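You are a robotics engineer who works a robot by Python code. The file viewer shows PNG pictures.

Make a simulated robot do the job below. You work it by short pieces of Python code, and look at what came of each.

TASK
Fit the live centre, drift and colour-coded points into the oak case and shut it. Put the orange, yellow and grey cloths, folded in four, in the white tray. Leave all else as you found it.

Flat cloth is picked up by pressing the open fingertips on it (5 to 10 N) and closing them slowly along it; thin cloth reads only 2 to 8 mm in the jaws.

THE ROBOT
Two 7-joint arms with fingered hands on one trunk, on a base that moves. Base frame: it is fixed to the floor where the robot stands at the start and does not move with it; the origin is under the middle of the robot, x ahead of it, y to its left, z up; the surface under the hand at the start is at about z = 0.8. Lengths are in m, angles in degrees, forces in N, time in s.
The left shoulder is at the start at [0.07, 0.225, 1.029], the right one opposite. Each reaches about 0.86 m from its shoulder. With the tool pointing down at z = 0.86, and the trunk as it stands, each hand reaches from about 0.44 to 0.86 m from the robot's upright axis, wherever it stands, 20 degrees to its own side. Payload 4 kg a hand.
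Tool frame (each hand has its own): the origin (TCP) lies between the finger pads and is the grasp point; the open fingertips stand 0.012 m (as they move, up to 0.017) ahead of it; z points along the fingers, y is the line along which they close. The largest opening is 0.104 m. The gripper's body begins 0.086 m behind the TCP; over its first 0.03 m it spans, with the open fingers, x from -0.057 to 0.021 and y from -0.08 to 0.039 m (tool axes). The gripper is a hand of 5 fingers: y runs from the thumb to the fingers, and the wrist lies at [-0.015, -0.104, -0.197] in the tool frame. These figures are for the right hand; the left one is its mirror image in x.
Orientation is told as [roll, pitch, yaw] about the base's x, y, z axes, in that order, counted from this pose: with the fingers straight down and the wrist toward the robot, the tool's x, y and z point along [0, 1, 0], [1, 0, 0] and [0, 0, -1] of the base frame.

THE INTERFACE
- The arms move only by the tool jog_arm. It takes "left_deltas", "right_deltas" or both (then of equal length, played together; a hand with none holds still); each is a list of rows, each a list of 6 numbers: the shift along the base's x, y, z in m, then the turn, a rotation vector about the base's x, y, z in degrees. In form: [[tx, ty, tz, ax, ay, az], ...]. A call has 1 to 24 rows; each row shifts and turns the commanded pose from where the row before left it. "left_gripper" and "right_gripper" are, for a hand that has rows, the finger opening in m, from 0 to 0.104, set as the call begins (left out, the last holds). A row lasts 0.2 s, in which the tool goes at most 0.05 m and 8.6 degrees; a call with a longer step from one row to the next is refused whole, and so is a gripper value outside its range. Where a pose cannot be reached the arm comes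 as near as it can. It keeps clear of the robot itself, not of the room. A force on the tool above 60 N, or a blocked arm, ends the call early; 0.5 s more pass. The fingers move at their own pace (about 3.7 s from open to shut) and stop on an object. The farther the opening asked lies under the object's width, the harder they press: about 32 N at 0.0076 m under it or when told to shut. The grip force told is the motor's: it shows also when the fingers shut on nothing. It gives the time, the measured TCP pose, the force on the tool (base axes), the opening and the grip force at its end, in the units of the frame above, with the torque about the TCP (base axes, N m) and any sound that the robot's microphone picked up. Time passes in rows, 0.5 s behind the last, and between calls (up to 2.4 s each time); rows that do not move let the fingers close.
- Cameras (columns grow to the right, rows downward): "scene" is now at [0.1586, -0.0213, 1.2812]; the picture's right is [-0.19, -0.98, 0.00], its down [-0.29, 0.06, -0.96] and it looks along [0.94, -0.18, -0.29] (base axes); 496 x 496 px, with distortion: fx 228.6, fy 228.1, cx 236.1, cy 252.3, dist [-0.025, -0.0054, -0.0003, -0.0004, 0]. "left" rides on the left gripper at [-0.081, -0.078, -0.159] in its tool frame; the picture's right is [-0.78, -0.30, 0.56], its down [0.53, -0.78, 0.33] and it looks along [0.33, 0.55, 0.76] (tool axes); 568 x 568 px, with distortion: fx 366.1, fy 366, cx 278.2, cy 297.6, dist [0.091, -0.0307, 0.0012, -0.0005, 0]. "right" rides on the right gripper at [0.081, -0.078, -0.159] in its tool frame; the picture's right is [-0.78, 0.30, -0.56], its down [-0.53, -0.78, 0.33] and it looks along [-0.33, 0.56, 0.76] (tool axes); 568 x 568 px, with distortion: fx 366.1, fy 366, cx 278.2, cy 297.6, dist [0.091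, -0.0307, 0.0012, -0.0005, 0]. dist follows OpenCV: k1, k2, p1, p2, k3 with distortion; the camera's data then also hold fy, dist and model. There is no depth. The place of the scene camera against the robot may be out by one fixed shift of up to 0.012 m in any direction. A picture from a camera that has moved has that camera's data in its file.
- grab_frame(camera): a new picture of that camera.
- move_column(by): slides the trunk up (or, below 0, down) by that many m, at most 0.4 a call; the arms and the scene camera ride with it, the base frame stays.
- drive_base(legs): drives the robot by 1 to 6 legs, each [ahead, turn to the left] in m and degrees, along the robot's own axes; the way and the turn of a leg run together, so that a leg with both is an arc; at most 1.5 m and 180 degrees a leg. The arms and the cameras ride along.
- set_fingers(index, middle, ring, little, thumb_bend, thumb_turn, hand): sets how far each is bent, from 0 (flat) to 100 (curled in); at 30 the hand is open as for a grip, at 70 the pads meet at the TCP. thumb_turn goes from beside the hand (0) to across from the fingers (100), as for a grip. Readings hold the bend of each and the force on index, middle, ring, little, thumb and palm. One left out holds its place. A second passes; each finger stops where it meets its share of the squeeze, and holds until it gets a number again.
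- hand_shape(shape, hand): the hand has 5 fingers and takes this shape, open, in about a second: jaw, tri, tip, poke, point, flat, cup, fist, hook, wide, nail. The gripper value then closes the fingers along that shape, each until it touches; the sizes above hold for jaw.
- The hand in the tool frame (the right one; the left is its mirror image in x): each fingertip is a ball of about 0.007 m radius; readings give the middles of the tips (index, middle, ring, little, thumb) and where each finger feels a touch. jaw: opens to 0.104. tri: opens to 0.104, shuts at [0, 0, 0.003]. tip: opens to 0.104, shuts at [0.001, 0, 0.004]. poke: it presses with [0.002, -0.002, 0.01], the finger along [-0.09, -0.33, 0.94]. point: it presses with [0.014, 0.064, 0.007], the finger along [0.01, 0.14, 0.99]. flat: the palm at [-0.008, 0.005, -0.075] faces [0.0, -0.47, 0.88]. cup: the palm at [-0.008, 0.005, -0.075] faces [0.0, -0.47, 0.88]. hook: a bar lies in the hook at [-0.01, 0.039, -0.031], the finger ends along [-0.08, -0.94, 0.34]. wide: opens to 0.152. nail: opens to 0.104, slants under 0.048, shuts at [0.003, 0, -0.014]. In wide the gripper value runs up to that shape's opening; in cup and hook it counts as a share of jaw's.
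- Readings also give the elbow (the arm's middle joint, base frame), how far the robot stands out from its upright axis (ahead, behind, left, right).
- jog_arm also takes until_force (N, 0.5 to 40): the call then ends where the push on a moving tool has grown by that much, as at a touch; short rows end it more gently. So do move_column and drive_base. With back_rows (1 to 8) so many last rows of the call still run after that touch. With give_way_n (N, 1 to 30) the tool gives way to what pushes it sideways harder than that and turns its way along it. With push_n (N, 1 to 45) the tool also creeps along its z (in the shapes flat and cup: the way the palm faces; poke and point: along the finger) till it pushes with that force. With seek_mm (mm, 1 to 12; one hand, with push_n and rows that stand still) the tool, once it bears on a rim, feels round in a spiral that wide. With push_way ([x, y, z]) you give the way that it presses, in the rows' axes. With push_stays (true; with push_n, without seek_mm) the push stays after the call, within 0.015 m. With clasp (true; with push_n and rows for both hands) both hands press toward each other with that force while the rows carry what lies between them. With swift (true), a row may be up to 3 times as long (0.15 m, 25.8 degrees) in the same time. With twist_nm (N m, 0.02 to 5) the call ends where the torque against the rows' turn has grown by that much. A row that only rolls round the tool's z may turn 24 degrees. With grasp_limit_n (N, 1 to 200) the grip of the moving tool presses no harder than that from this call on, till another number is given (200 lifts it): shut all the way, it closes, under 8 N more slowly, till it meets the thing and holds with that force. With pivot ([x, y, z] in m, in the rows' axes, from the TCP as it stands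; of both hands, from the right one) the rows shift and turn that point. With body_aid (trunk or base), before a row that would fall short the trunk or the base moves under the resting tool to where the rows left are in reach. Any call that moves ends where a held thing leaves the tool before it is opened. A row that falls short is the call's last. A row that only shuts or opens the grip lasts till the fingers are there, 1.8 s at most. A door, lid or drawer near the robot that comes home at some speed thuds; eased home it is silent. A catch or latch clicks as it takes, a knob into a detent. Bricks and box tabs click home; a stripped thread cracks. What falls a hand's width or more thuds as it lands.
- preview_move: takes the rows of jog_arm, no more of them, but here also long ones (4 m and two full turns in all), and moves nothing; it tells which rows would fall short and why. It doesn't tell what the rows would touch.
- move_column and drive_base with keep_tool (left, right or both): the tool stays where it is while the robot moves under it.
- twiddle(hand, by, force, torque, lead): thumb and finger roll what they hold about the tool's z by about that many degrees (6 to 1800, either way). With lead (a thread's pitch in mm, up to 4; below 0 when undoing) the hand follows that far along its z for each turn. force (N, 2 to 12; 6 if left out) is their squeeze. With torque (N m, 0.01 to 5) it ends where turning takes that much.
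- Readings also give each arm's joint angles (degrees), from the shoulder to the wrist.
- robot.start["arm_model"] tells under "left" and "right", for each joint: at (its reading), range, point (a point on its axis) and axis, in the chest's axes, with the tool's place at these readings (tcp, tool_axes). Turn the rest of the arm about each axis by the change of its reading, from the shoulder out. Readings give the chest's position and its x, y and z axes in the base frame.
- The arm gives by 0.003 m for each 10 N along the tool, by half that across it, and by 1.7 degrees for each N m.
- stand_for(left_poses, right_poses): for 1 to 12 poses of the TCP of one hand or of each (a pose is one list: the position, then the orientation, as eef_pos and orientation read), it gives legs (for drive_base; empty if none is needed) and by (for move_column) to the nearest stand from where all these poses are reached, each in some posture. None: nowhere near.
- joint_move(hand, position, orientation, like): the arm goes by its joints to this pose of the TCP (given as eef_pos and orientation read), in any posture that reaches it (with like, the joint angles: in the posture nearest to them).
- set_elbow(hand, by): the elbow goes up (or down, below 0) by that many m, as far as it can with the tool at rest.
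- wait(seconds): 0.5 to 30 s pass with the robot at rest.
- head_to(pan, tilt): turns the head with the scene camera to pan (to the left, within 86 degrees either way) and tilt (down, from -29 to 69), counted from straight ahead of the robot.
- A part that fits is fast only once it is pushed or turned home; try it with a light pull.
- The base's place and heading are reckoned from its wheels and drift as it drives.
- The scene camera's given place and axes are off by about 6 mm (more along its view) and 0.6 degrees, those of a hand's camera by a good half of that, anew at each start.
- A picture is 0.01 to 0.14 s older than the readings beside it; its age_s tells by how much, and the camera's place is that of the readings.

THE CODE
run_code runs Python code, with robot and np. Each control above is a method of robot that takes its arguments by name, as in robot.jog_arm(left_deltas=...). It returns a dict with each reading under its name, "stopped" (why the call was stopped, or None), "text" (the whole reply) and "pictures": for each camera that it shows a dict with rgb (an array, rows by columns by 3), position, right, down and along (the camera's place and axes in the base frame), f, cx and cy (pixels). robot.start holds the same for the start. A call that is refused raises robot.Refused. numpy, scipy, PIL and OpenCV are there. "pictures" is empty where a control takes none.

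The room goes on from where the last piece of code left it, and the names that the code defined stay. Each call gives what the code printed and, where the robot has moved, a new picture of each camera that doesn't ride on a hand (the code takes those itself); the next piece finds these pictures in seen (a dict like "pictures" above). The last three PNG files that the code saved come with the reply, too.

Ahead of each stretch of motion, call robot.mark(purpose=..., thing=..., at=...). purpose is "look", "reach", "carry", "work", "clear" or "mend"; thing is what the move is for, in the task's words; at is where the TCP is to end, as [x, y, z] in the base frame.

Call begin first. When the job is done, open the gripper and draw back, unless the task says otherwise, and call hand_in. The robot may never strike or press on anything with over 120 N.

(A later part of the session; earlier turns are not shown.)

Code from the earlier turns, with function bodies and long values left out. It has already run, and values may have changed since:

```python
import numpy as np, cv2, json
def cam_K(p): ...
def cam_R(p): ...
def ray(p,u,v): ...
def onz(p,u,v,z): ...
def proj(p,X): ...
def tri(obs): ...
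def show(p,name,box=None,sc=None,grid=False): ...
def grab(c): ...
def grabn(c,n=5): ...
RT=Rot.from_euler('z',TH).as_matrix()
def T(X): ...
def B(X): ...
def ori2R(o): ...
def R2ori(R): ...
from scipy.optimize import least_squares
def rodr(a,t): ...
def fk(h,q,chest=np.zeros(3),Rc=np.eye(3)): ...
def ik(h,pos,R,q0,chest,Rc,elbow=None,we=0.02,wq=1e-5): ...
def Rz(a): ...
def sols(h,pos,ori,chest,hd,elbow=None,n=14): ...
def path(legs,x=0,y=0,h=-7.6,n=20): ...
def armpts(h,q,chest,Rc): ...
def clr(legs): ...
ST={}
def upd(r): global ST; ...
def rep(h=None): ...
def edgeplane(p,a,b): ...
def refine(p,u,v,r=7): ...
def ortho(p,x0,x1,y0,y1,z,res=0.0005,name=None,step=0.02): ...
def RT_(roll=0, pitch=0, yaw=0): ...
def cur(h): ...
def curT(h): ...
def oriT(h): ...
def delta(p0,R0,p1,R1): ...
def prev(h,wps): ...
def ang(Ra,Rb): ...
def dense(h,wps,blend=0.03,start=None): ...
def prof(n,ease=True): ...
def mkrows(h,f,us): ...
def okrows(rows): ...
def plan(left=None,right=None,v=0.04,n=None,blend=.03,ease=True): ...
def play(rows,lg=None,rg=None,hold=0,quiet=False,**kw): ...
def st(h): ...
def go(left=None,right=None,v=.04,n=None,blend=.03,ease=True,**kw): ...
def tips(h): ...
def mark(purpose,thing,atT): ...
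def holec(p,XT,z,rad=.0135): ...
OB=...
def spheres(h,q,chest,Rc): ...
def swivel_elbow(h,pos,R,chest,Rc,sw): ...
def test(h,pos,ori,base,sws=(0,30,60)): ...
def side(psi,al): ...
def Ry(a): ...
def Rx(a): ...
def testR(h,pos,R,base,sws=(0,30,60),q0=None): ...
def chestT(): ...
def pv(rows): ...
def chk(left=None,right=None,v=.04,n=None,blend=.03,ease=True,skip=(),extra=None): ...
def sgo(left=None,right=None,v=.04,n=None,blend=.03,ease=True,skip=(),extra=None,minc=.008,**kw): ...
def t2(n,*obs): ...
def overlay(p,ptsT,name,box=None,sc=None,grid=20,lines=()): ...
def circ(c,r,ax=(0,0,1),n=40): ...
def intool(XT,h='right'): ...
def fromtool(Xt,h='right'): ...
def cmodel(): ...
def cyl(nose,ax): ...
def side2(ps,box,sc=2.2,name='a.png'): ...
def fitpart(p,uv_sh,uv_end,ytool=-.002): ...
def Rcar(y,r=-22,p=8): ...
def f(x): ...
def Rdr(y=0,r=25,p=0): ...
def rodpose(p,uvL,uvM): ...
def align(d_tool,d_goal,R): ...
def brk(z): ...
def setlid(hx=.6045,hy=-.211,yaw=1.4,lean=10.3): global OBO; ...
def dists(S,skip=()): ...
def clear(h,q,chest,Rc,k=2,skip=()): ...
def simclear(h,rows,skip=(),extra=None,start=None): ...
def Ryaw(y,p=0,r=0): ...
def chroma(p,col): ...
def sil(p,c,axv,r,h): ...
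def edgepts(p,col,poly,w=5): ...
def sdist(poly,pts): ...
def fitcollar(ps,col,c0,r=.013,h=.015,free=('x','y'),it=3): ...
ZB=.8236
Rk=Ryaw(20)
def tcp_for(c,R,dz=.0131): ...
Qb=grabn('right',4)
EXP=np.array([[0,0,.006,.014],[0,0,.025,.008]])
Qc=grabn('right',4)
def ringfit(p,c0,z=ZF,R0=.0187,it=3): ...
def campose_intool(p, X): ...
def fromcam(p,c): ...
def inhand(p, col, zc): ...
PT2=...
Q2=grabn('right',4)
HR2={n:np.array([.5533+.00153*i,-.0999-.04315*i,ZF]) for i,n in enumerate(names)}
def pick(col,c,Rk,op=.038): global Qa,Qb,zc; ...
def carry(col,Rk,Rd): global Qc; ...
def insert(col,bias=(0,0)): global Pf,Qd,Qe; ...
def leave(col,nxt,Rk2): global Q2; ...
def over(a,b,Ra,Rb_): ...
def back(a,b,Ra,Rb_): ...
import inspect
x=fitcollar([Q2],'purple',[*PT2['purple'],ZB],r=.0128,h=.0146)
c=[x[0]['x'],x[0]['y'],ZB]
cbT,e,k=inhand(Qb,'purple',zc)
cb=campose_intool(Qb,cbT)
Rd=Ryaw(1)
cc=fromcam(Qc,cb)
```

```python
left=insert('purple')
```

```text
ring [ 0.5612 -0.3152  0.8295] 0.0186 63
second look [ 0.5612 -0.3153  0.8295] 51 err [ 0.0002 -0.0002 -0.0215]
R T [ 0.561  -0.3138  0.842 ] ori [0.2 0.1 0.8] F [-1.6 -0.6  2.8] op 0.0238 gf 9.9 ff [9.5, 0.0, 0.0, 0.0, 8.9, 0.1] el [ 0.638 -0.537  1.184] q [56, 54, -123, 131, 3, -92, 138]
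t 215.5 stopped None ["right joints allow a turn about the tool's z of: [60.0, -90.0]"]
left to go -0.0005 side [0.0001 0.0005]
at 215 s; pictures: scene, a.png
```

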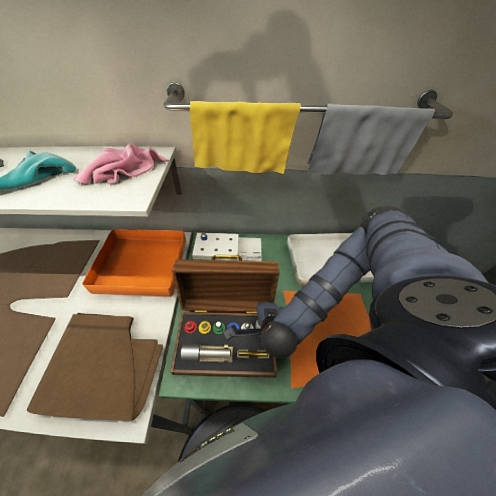

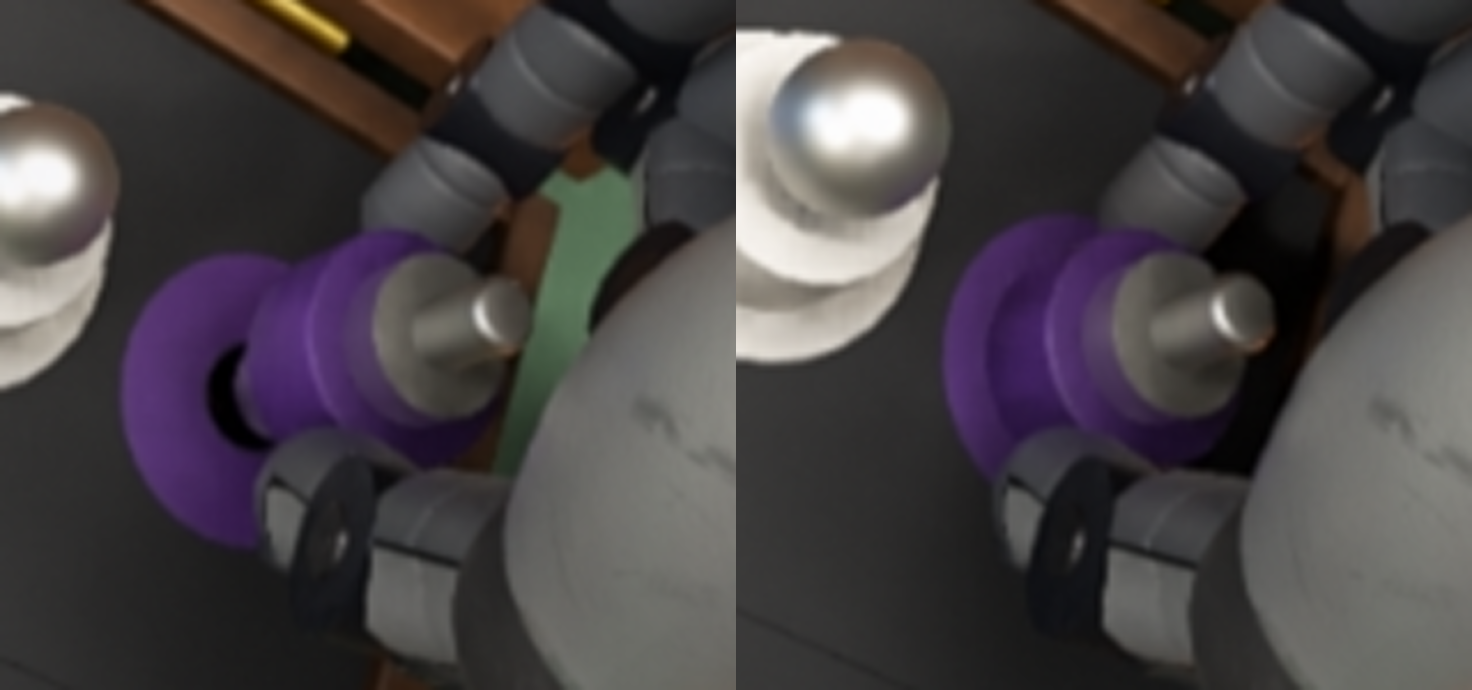

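```python
Rn=cur('right')[1]
for yw in (15,20,25,30):
    Rb=Ryaw(yw);print(yw)
    chk(right=back(curT('right'),np.array([*PT2['blue'],.885]),Rn,Rb)+[(np.array([*PT2['blue'],.8367]),Rb)],v=.048,blend=.04,skip=('case',))
```

```text
15
18 rows: every row is in reach
   right [(0.006, 'bracket', 'cam', 16), (0.015, 'shelf', 'cam', 12), (0.024, 'lidR', 'finger', 0), (0.024, 'table', 'finger', 17)] [65, 18, -93, 30, 53, -37, 57] [0.64, -0.32, 1.17]
20
18 rows: every row is in reach
   right [(0.013, 'bracket', 'cam', 16), (0.023, 'shelf', 'cam', 12), (0.024, 'lidR', 'finger', 0), (0.024, 'table', 'finger', 17)] [65, 19, -93, 31, 57, -34, 50] [0.64, -0.33, 1.17]
25
18 rows: every row is in reach
   right [(0.022, 'bracket', 'cam', 16), (0.024, 'lidR', 'finger', 0), (0.024, 'table', 'finger', 17), (0.025, 'wall', 'hand', 17)] [65, 20, -93, 31, 61, -32, 41] [0.64, -0.33, 1.17]
30
18 rows: every row is in reach
   right [(0.024, 'lidR', 'finger', 0), (0.024, 'table', 'finger', 17), (0.024, 'wall', 'hand', 17), (0.027, 'lidbot', 'finger', 0)] [64, 21, -92, 30, 67, -29, 31] [0.64, -0.34, 1.17]
at 215 s; pictures: scene
```

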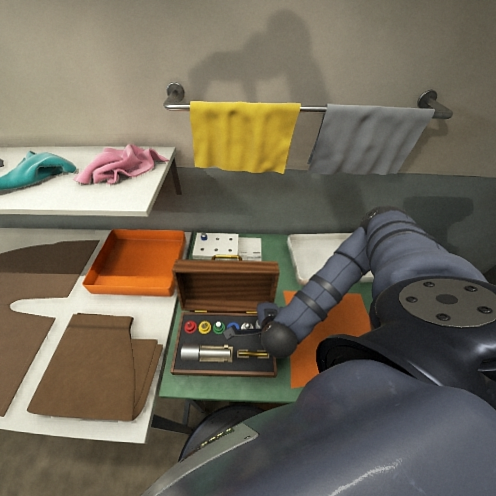

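```python
Rb=Ryaw(26)
leave('purple','blue',Rb)
x=fitcollar([Q2],'blue',[*PT2['blue'],ZB],r=.0128,h=.0146);print(x)
c=[x[0]['x'],x[0]['y'],ZB]
overlay(Q2,np.vstack([circ(c,.0128),circ(np.array(c)+[0,0,.0146],.0128)]),'a.png',(120,200,420,480))
chk(right=over(np.array([c[0],c[1],.872]),HR2['blue']+[0,0,.049],Rb,Ryaw(15))+[(HR2['blue']+[0,0,.013],Ryaw(15))],v=.045,blend=.04,extra=EXP)
```

```text
17 rows: every row is in reach
   right [(0.018, 'lidbot', 'finger', 0), (0.019, 'bracket', 'cam', 16), (0.024, 'lidR', 'finger', 0), (0.024, 'lidtop', 'finger', 6)] [70, 27, -94, 44, 59, -37, 46] [0.66, -0.36, 1.2]
R T [ 0.9314 -0.0848  0.8851] ori [ 0.1  0.2 26. ] F [-1.  -1.   0.9] op 0.0374 gf 0.0 ff [0.0, 0.0, 0.0, 0.0, 0.0, 0.1] el [ 0.666 -0.359  1.218] q [74, 26, -106, 44, 66, -34, 49]
t 221.4 stopped None ["right joints allow a turn about the tool's z of: [50.0, -10.0]"]
({'x': np.float64(0.9310847284695991), 'y': np.float64(-0.08468308336609938), 'z': 0.8236, 'r': 0.0128, 'h': 0.0146}, np.float64(0.3082400100747171), [50])
17 rows: every row is in reach
   right [(-0.01, 'case', 'held', 16), (0.008, 'table', 'held', 16), (0.013, 'lidbot', 'finger', 16), (0.023, 'shelf', 'cam', 2)] [65, 41, -127, 126, 9, -88, 132] [0.66, -0.46, 1.19]
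at 221 s; pictures: scene, a.png
```

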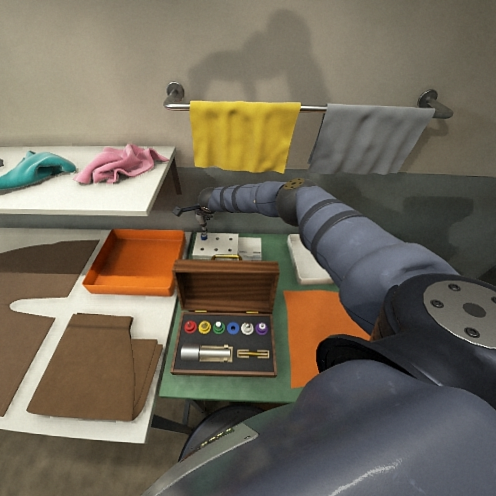

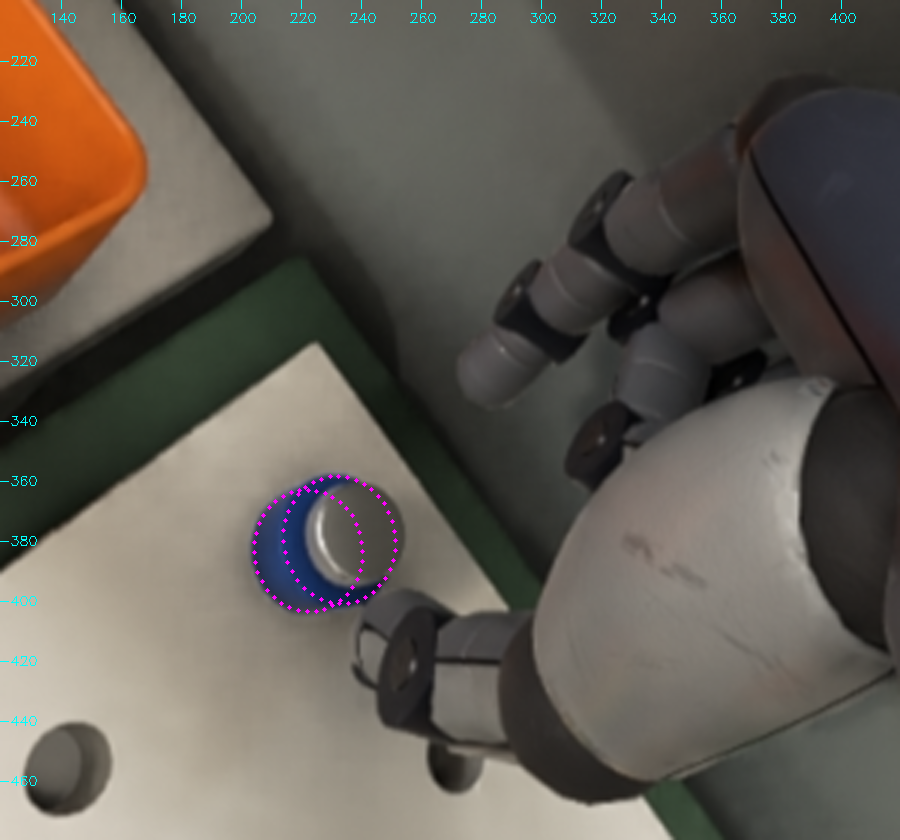

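```python
pick('blue',c,Rb)
cbT,e,k=inhand(Qb,'blue',zc); cb=campose_intool(Qb,cbT);print(cbT,e,k,cb,curT('right'))
overlay(Qb,np.vstack([circ(cbT,.0128),circ(np.array(cbT)+[0,0,.0146],.0128)]),'b.png',(190,290,350,440))
```

```text
3 rows: every row is in reach
   right [(0.019, 'bracket', 'cam', 0), (0.024, 'wall', 'hand', 2), (0.037, 'bin', 'hand', 2), (0.048, 'cloths', 'fore', 0)] [68, 20, -104, 31, 71, -29, 41] [0.65, -0.33, 1.18]
R T [ 0.9324 -0.0848  0.8363] ori [-0.2 -0.1 26. ] F [-1.5 -0.3  2.7] op 0.0216 gf 9.6 ff [9.1, 0.0, 0.0, 0.0, 9.3, 0.0] el [ 0.644 -0.33   1.181] q [67, 20, -103, 31, 69, -29, 42]
t 223.6 stopped None ["right joints allow a turn about the tool's z of: [30.0, 0.0]"]
[[ 0.0011  0.0183  0.0041]
 [ 0.0002 -0.0193  0.003 ]] [[0.0016, 0.0137, 0.0053], None, None, None, [0.0008, -0.0129, 0.0025]]
R T [ 0.9322 -0.0843  0.871 ] ori [ 0.4  0.1 26. ] F [-0.4  0.7 -0.9] op 0.022 gf 9.7 ff [9.1, 0.1, 0.1, 0.1, 9.1, 0.0] el [ 0.661 -0.353  1.205] q [71, 25, -103, 41, 66, -33, 47]
t 225.1 stopped None ["right joints allow a turn about the tool's z of: [40.0, -10.0]"]
[ 0.9329 -0.0842  0.8583] 0.24 [40] [-0.0082  0.0385  0.2018] [ 0.9322 -0.0843  0.871 ]
at 225 s; pictures: scene, b.png
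```

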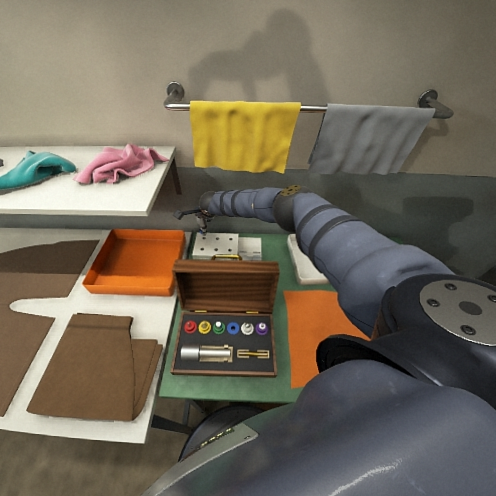

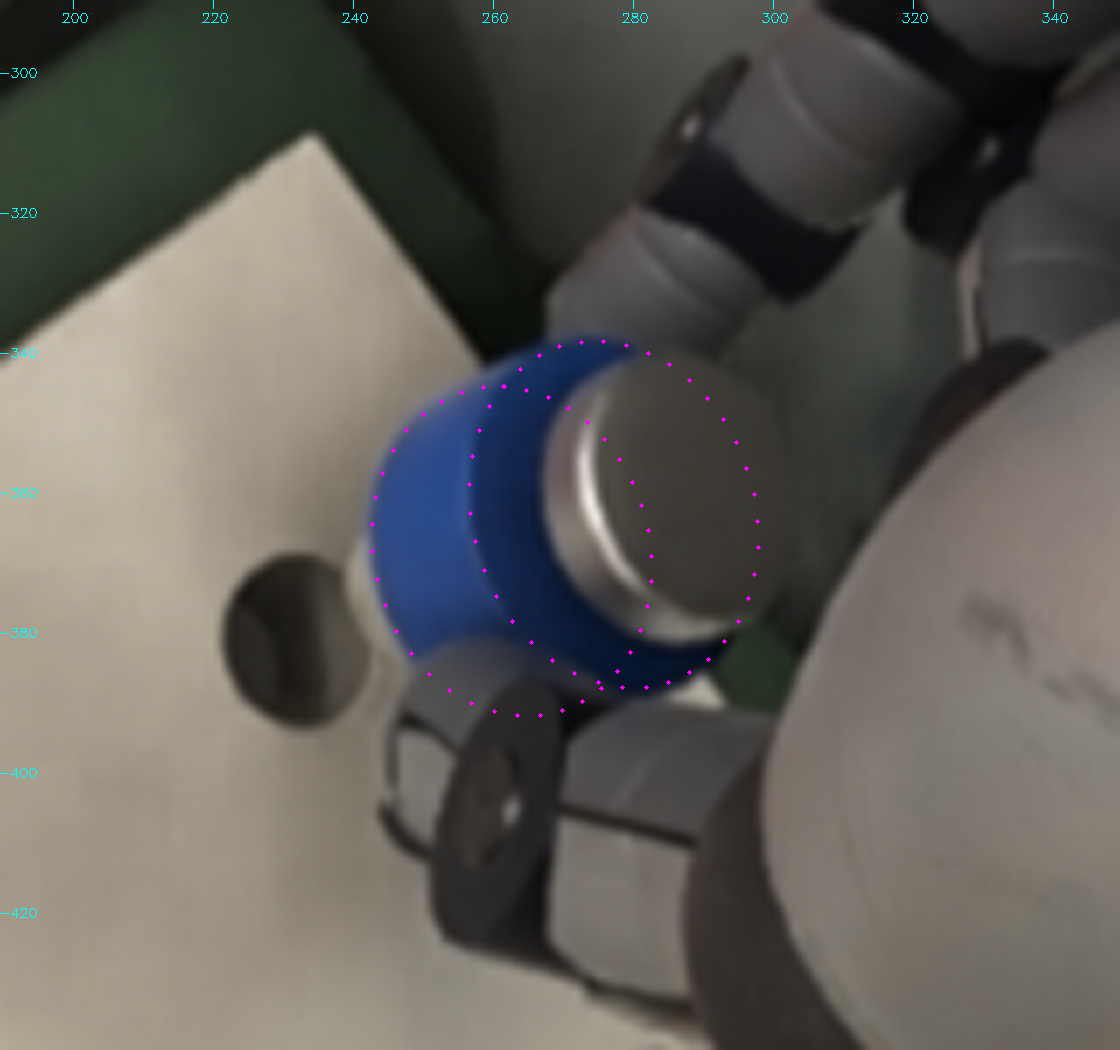

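```python
carry('blue',Rb,Ryaw(15))
cc=fromcam(Qc,cb);print(cc,ringfit(Qc,HR2['blue']))
overlay(Qc,np.vstack([circ(cc,.0128),circ(np.array(cc)+[0,0,.0146],.0128)]),'a.png',(170,290,350,440))
```

```text
17 rows: every row is in reach
   right [(0.013, 'case', 'held', 16), (0.023, 'shelf', 'cam', 3), (0.026, 'bracket', 'cam', 0), (0.026, 'lidtop', 'held', 9)] [67, 44, -123, 132, 11, -91, 129] [0.66, -0.47, 1.2]
R T [ 0.5579 -0.2292  0.8791] ori [-0.1  0.2 15.3] F [-2.1 -0.2 -1.4] op 0.0223 gf 9.8 ff [8.7, 0.0, 0.0, 0.0, 8.6, 0.1] el [ 0.667 -0.462  1.209] q [70, 43, -126, 132, 12, -91, 130]
t 229.1 stopped None ["right joints allow a turn about the tool's z of: [60.0, -80.0]"]
[ 0.5585 -0.2293  0.8666] (array([ 0.5579, -0.2289,  0.8295]), np.float64(0.0187), 62)
at 229 s; pictures: scene, a.png
```

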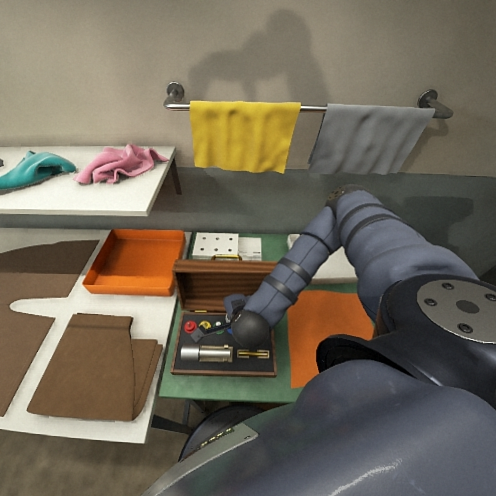

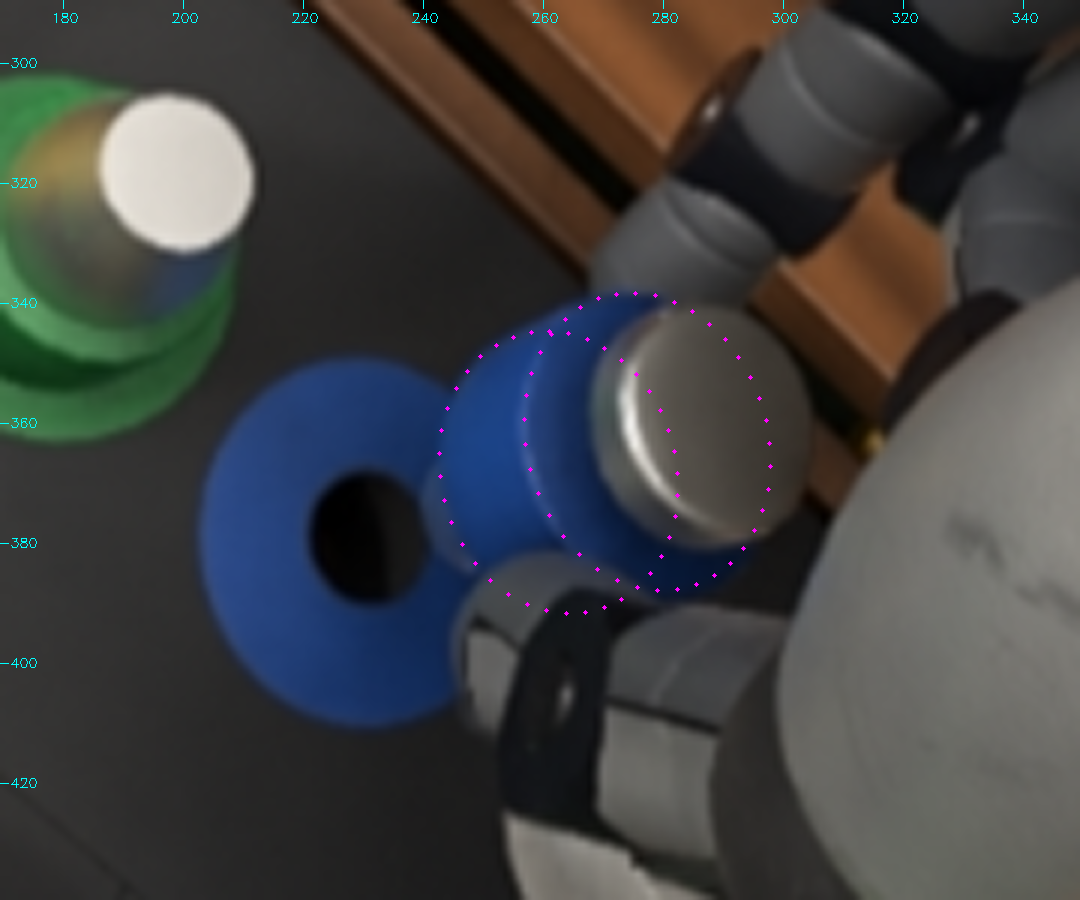

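```python
left=insert('blue')
print(OBO); print(OB)
```

```text
ring [ 0.5579 -0.2289  0.8295] 0.0187 62
second look [ 0.558  -0.2289  0.8295] 54 err [ 0.0001  0.0001 -0.0212]
R T [ 0.5573 -0.2288  0.8421] ori [-0.1 -0.  15.2] F [ 0.9 -1.7  3.2] op 0.022 gf 10.1 ff [10.3, 0.0, 0.1, 0.0, 10.2, 0.1] el [ 0.657 -0.466  1.18 ] q [62, 43, -124, 126, 8, -88, 129]
t 231.7 stopped None ["right joints allow a turn about the tool's z of: [60.0, -90.0]"]
left to go -0.0001 side [-0.     -0.0001]
{'lidback': (array([ 0.6035, -0.206 ,  0.835 ]), array([[ 0.9836, -0.0244,  0.1787],
       [ 0.024 ,  0.9997,  0.0044],
       [-0.1788,  0.    ,  0.9839]]), [0.039, -0.142, 0], [0.048, 0.142, 0.177]), 'lidtop': (array([ 0.6035, -0.206 ,  0.835 ]), array([[ 0.9836, -0.0244,  0.1787],
       [ 0.024 ,  0.9997,  0.0044],
       [-0.1788,  0.    ,  0.9839]]), [0, -0.142, 0.168], [0.048, 0.142, 0.177]), 'lidL': (array([ 0.6035, -0.206 ,  0.835 ]), array([[ 0.9836, -0.0244,  0.1787],
       [ 0.024 ,  0.9997,  0.0044],
       [-0.1788,  0.    ,  0.9839]]), [0, 0.133, 0], [0.048, 0.142, 0.177]), 'lidR': (array([ 0.6035, -0.206 ,  0.835 ]), array([[ 0.9836, -0.0244,  0.1787],
       [ 0.024 ,  0.9997,  0.0044],
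       [-0.1788,  0.    ,  0.9839]]), [0, -0.142, 0], [0.048, -0.133, 0.177]), 'lidbot': (array([ 0.6035, -0.206 ,  0.835 ]), array([[ 0.9836, -0.0244,  0.1787],
       [ 0.024 ,  0.9997,  0.0044],
       [-0.1788,  0.    ,  0.9839]]), [0, -0.142, 0], [0.048, 0.142, 0.009]), 'handle': (array([ 0.6035, -0.206 ,  0.835 ]), array([[ 0.9836, -0.0244,  0.1787],
       [ 0.024 ,  0.9997,  0.0044],
       [-0.1788,  0.    ,  0.9839]]), [0.048, -0.045, 0.155], [0.083, 0.045, 0.166])}
{'shelf': ([0.672, -0.036, 1.145], [1.01, 0.8, 1.178]), 'bracket': ([0.85, -0.01, 1.04], [1.01, 0.03, 1.15]), 'rail': ([0.885, -0.76, 1.3], [1.01, -0.05, 1.335]), 'cloths': ([0.87, -0.71, 1.16], [0.93, -0.11, 1.33]), 'wall': ([1.003, -1, 0], [1.2, 1, 3]), 'post': ([0.15, -0.7, 0], [0.205, -0.655, 3]), 'fence': ([-1, -0.7, 0], [0.15, -0.68, 3]), 'bin': ([0.66, -0.035, 0.8], [0.92, 0.3, 0.885]), 'table': ([0.378, -0.93, 0.77], [1.0, -0.045, 0.801]), 'wtray': ([0.73, -0.77, 0.8], [0.985, -0.42, 0.848]), 'case': ([0.43, -0.35, 0.8], [0.6, -0.064, 0.832])}
at 232 s; pictures: scene, a.png
```

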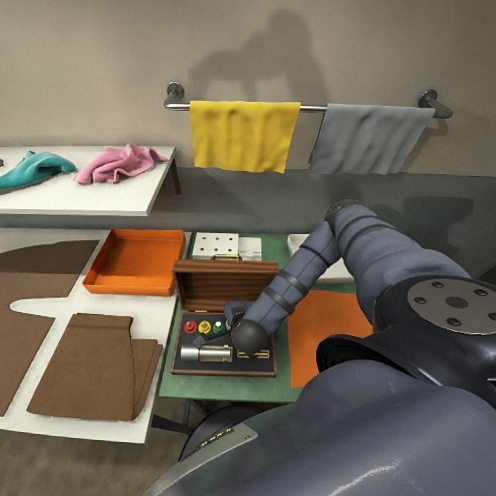

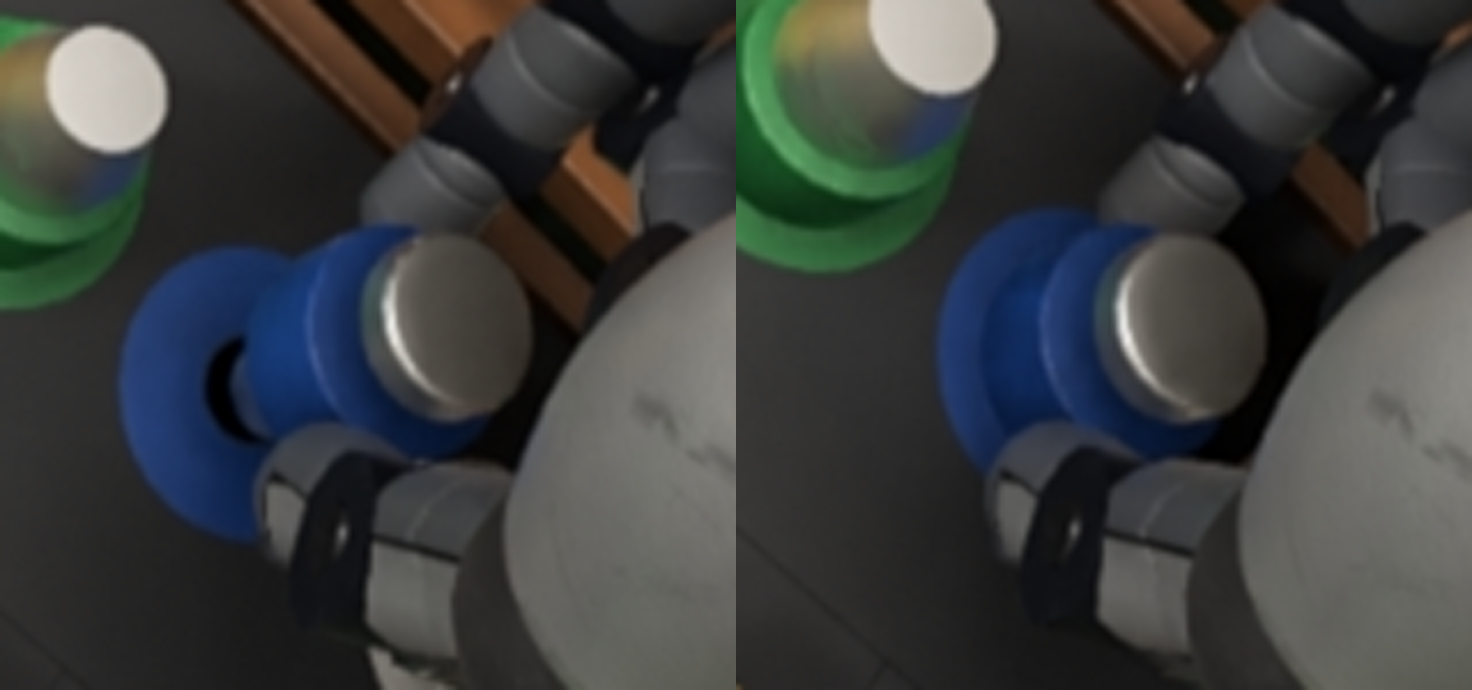

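```python
Rn=cur('right')[1]
def lidpt(th,a=.078,b=.16,y=0,hx=.6035,hy=-.206,yaw=1.4):
    t=np.radians(th);return np.array([hx,hy,.835])+Rz(yaw)@np.array([-b*np.cos(t)+a*np.sin(t),y,b*np.sin(t)+a*np.cos(t)])
print(lidpt(100.3),lidpt(0))
for p in (15,25,35):
    Rh=Ryaw(1.4,p)
    W=[(curT('right')+[0,0,.055],Rn),([.55,-.19,.98],Rn),([.60,-.19,1.05],Ryaw(8,p/3)),(lidpt(100.3)+[.02,0,.075],Rh),(lidpt(100.3),Rh)]+[(lidpt(t),Rh) for t in (90,80,70,60,50,40,30,20,10,0)]
    print(p);rows=plan(right=W,v=.048,blend=.02);print(len(rows['right']),pv(rows) if len(rows['right'])<=24 else 'long',simclear('right',rows['right'],skip=('case',)))
```

```text
[ 0.7088 -0.2034  0.9785] [ 0.4435 -0.2099  0.913 ]
15
18 every row is in reach ([(-0.008, 'handle', 'finger', 10), (-0.008, 'lidtop', 'finger', 10), (0.003, 'lidback', 'finger', 9), (0.027, 'lidbot', 'finger', 0)], [62, 31, -111, 138, 36, -105, 147], [0.65, -0.4, 1.17])
25
18 every row is in reach ([(-0.008, 'handle', 'finger', 10), (-0.008, 'lidtop', 'finger', 10), (0.003, 'lidback', 'finger', 9), (0.027, 'lidbot', 'finger', 0)], [64, 38, -107, 137, 43, -93, 139], [0.66, -0.43, 1.18])
35
18 every row is in reach ([(-0.008, 'handle', 'finger', 10), (-0.008, 'lidtop', 'finger', 10), (-0.0, 'lidback', 'finger', 10), (0.027, 'lidbot', 'finger', 0)], [64, 43, -104, 134, 52, -83, 130], [0.66, -0.46, 1.19])
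at 232 s; pictures: scene
```

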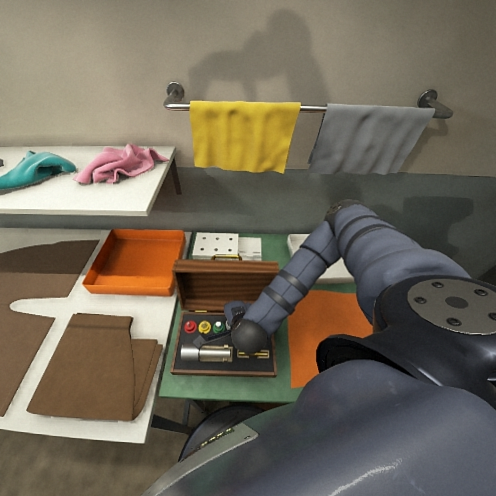

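```python
Rh=Ryaw(1.4,25)
mark('clear','blue point',curT('right')+[0,0,.05])
go(right=[(curT('right')+[0,0,.0005],Rn)],n=1,hold=2,rg=0.038,quiet=True)
mark('reach','oak case lid handle',lidpt(100.3))
W=[(curT('right')+[0,0,.055],Rn),([.55,-.195,.98],Rn),([.60,-.195,1.055],Ryaw(8,8)),(lidpt(100.3)+[.03,0,.075],Rh)]
sgo(right=W,v=.048,blend=.04,skip=('case',))
Q=grabn('right',4);S=grabn('scene',4)
show(Q,'a.png',(0,0,568,568),2)
show(S,'b.png',(160,230,300,390),7)
```

```text
10 rows: every row is in reach
   right [(0.023, 'lidbot', 'finger', 0), (0.023, 'lidtop', 'finger', 5), (0.035, 'lidback', 'finger', 6), (0.048, 'handle', 'finger', 6)] [88, 57, -92, 103, 76, -84, 82] [0.67, -0.52, 1.3]
R T [ 0.7403 -0.203   1.0526] ori [-0.4 25.1  1.3] F [-0.6 -0.7  0.4] op 0.0356 gf 0.1 ff [0.0, 0.0, 0.1, 0.0, 0.0, 0.0] el [ 0.67  -0.521  1.3  ] q [88, 56, -93, 103, 76, -84, 82]
t 236.9 stopped None ["right joints allow a turn about the tool's z of: [120.0, -160.0]"]
at 237 s; pictures: scene, a.png, b.png
```

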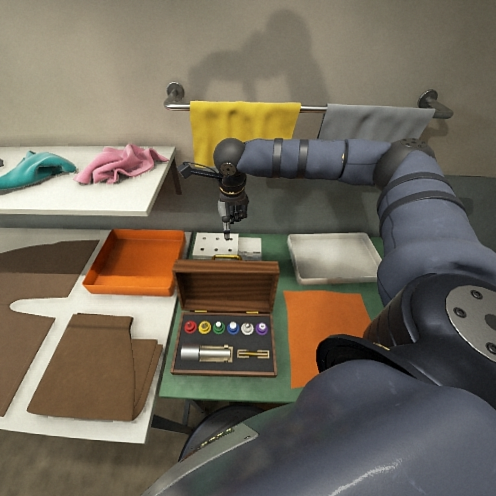

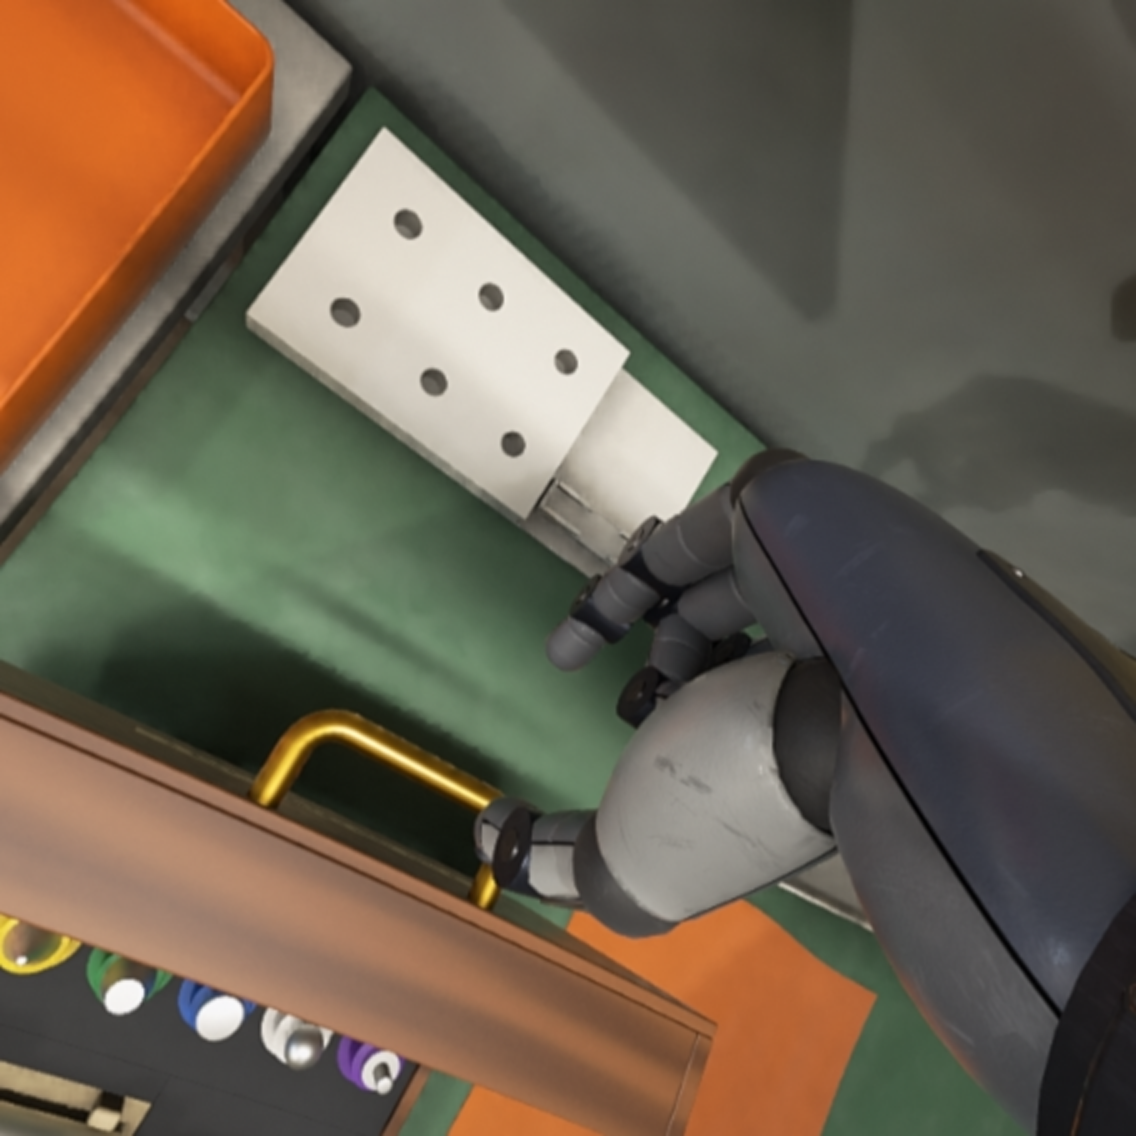

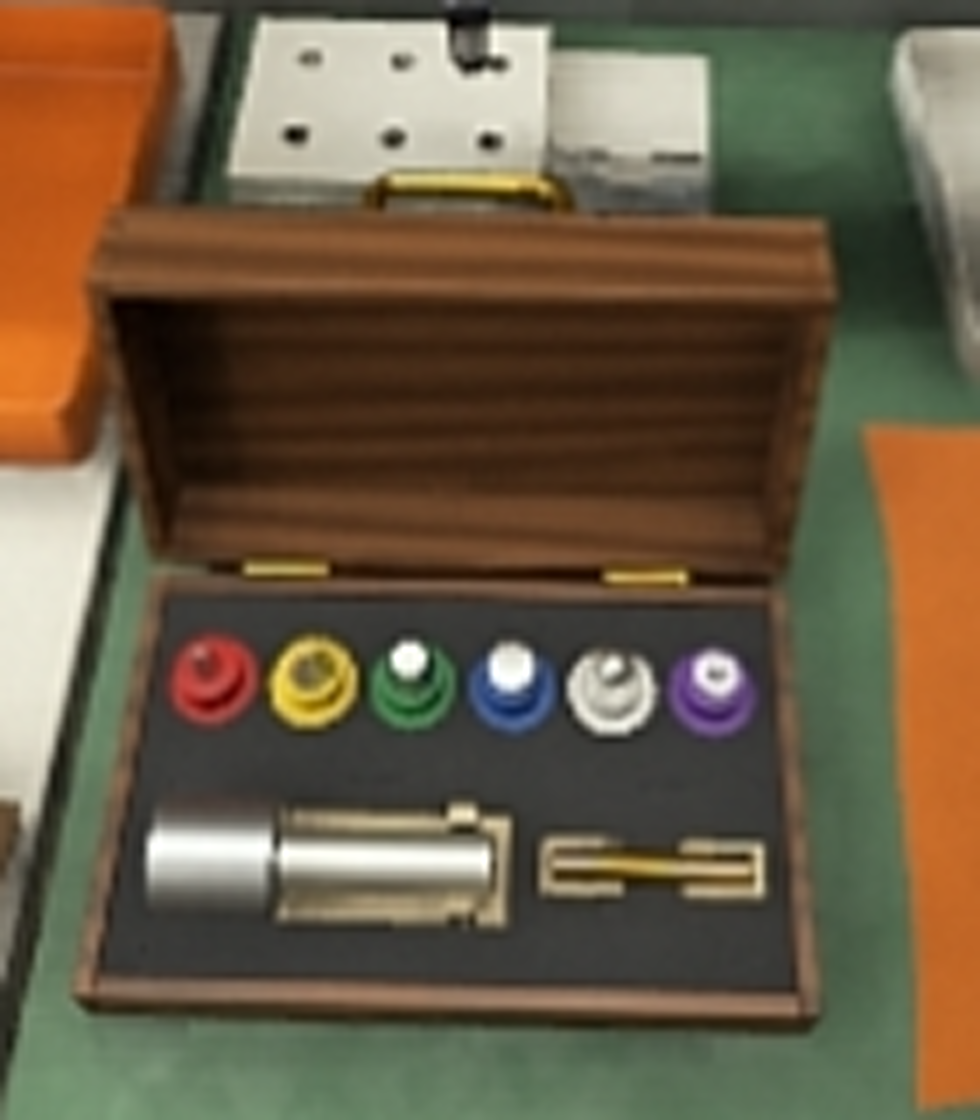

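```python
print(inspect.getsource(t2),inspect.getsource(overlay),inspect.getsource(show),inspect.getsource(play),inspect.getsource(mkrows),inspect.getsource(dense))
t2('left corner',(Q,331/2,724/2),(S,160+386/7,230+184/7))
t2('lid right rear top',(Q,716/2,1026/2),(S,160+826/7,230+221/7))
P=[lidpt(100.3,a,b,y) for a,b in ((.078,.16),) for y in np.arange(-.04,.041,.01)]+[lidpt(100.3,a,.16,y) for a in (.048,.058,.068) for y in (-.043,.043)]+[lidpt(100.3,a,.177,y) for a in (0,.048) for y in np.arange(-.142,.143,.0142)]
overlay(Q,np.array(P),'a.png',(0,320,380,568));overlay(S,np.array(P),'b.png',(160,230,300,330))
```

```text
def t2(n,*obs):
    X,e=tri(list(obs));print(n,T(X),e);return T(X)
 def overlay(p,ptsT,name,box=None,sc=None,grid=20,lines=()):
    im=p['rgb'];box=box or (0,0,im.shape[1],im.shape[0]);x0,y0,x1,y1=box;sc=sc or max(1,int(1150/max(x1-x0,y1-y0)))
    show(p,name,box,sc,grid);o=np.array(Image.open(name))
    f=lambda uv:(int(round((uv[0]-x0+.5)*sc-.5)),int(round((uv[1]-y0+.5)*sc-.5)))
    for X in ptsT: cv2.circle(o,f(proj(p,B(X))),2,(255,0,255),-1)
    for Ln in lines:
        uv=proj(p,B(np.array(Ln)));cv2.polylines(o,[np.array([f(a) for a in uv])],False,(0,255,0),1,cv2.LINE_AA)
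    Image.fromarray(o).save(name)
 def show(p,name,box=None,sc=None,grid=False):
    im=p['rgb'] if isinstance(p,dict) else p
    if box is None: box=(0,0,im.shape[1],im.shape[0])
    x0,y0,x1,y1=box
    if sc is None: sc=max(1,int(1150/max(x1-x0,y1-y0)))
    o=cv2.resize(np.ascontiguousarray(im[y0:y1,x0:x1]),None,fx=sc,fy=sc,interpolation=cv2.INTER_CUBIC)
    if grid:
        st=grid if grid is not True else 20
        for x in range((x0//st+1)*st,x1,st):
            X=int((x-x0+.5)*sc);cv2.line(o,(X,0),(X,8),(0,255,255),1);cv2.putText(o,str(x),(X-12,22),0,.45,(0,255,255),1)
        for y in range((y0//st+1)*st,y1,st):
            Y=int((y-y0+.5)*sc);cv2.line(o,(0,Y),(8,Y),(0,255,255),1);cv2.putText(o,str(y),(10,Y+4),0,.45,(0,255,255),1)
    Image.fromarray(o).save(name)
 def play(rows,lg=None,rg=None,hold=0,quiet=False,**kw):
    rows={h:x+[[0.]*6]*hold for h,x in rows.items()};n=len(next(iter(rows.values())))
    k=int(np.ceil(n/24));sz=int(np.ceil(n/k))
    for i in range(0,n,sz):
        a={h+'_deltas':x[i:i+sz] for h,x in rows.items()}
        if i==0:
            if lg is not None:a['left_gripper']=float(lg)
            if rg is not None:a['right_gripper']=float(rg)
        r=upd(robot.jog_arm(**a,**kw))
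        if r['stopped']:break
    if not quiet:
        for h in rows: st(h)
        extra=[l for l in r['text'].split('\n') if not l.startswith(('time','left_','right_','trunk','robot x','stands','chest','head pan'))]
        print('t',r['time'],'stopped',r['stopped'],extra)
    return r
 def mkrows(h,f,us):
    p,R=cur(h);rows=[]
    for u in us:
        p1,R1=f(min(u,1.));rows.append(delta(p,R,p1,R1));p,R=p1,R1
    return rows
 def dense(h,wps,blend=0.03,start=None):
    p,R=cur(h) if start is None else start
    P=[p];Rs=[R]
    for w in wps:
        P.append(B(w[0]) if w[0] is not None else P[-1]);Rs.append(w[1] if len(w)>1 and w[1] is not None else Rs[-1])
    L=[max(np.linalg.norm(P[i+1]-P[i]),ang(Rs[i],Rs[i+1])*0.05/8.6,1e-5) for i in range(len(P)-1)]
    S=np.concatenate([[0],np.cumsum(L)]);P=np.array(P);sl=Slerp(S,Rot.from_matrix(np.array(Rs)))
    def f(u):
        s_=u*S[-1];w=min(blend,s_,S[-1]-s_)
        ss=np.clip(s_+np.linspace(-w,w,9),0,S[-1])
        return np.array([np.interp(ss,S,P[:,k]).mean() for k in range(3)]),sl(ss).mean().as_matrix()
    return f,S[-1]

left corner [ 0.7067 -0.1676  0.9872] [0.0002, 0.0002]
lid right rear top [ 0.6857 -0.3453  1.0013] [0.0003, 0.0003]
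at 237 s; pictures: a.png, b.png
```

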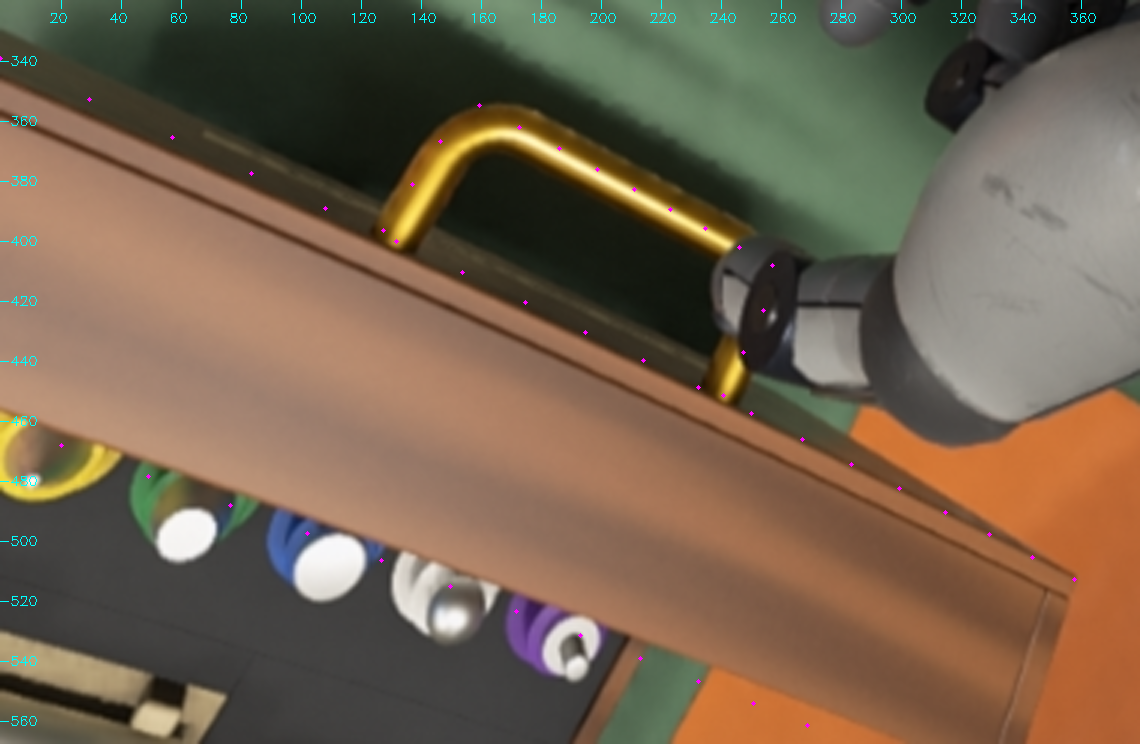

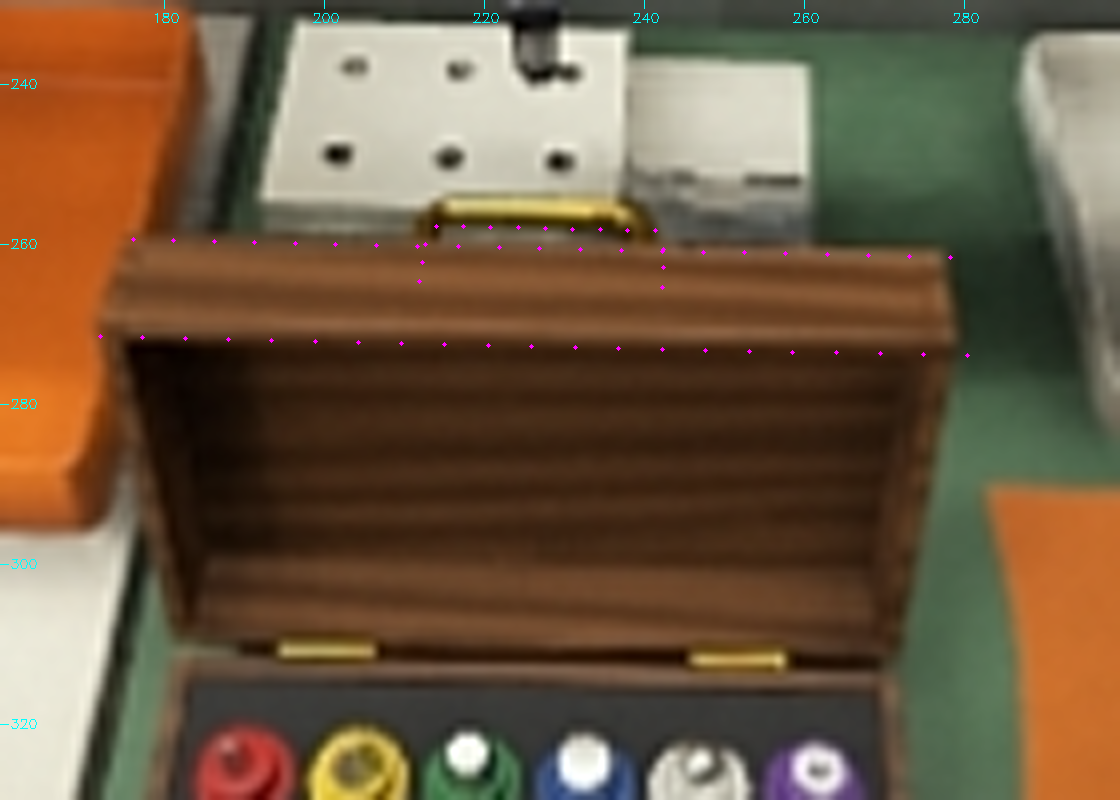

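```python
def linefit(obs,x0,z0,yaw=1.4,y0=-.205):
    d=Rz(yaw)@np.array([0,1.,0])
    def f(v):
        X=np.array([v[0],y0,v[1]]);o=[]
        for p,u,vv in obs:
            r=RT.T@ray(p,u,vv);c=T(np.array(p['position']))-(np.array([.003,.002,0]) if p is S else 0);n=np.cross(r,d);o.append((X-c)@n/np.linalg.norm(n))
        return o
    o=least_squares(f,[x0,z0]);return o.x,np.round(o.fun,4)
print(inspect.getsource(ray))
sp=lambda X,Y:(S,160+(X+.5)/8-.5,230+(Y+.5)/8-.5)
qp=lambda X,Y:(Q,(X+.5)/3-.5,320+(Y+.5)/3-.5)
print('bar',linefit([qp(560,146),qp(700,218),sp(480,209),sp(590,212)],.7,.98))
print('outer edge',linefit([qp(60,104),qp(560,322),qp(1000,550),sp(200,237),sp(800,250)],.68,1))
print('inner edge',linefit([qp(100,443),qp(560,613),qp(900,728),sp(200,333),sp(800,345)],.64,1))
pB,RB=cur('right')
def ontool(p,u,v,x):
    r=RB.T@ray(p,u,v);c=RB.T@(np.array(p['position'])-pB);t=(x-c[0])/r[0];return np.round(c+t*r,4)
for n,u,v,x in (('itip',566,648,.001),('iDIP',585,597,.009),('iPIP',640,540,.011),('ttip',497,825,0),('tIP',513,846,.009),('tIPc',530,845,0),('tMCP',600,850,0)): print(n,ontool(Q,u/2,v/2,x))
print(ST['right_fingertips'])
show(Q,'a.png',(220,220,420,480),4,20);show(S,'b.png',(200,160,270,260),10,10)
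```

```text
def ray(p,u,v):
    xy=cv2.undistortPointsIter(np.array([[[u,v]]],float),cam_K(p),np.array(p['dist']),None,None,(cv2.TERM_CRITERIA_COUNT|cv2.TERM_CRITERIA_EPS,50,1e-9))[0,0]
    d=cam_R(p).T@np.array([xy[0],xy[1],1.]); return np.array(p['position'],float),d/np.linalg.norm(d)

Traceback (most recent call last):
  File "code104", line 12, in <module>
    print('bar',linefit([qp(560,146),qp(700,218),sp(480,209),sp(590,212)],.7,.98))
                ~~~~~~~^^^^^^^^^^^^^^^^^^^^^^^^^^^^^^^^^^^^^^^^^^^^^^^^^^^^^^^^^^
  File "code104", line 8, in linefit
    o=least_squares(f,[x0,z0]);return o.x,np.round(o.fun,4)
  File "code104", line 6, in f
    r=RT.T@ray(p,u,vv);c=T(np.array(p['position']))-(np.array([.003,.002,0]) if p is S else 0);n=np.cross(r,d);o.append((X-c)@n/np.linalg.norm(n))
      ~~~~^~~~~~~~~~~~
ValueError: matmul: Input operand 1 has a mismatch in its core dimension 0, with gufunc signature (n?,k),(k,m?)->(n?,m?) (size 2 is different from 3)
at 237 s; pictures: none, as the robot has not moved
```

```python
def linefit(obs,x0,z0,yaw=1.4,y0=-.205):
    d=Rz(yaw)@np.array([0,1.,0])
    def f(v):
        X=np.array([v[0],y0,v[1]]);o=[]
        for p,u,vv in obs:
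            r=RT.T@ray(p,u,vv)[1];c=T(np.array(p['position']))-(np.array([.003,.002,0]) if p is S else 0);n=np.cross(r,d);o.append((X-c)@n/np.linalg.norm(n))
        return o
    o=least_squares(f,[x0,z0]);return o.x,np.round(o.fun,4)
print('bar',linefit([qp(560,146),qp(700,218),sp(480,209),sp(590,212)],.7,.98))
print('outer edge',linefit([qp(60,104),qp(560,322),qp(1000,550),sp(200,237),sp(800,250)],.68,1))
print('inner edge',linefit([qp(100,443),qp(560,613),qp(900,728),sp(200,333),sp(800,345)],.64,1))
pB,RB=cur('right')
def ontool(p,u,v,x):
    r=RB.T@ray(p,u,v)[1];c=RB.T@(np.array(p['position'])-pB);t=(x-c[0])/r[0];return np.round(c+t*r,4)
for n,u,v,x in (('itip',566,648,.001),('iDIP',585,597,.009),('iPIP',640,540,.011),('ttip',497,825,0),('tIP',513,846,.009),('tIPc',530,845,0),('tMCP',600,850,0)): print(n,ontool(Q,u/2,v/2,x))
print(ST['right_fingertips'])
show(Q,'a.png',(220,220,420,480),4,20);show(S,'b.png',(200,160,270,260),10,10)
```

```text
bar (array([0.7103, 0.983 ]), array([ 0.0004, -0.0004, -0.0001,  0.0001]))
outer edge (array([0.6808, 1.0008]), array([ 0.0009, -0.0012,  0.0003, -0.0001,  0.0001]))
inner edge (array([0.6371, 1.0055]), array([ 0.0013,  0.0012, -0.0025,  0.0002, -0.0002]))
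itip [0.001  0.0263 0.0046]
iDIP [ 0.009   0.0324 -0.0122]
iPIP [ 0.011   0.0398 -0.0348]
ttip [ 0.     -0.0253  0.0099]
tIP [ 0.009  -0.0368 -0.0194]
tIPc [ 0.     -0.0319 -0.0097]
tMCP [ 0.     -0.035  -0.0372]
[[-0.0004, 0.0267, 0.0045], [-0.0088, -0.0044, -0.0477], [-0.0249, -0.0074, -0.0559], [-0.037, -0.0081, -0.0616], [0.0001, -0.0264, 0.003]]
at 237 s; pictures: a.png, b.png
```

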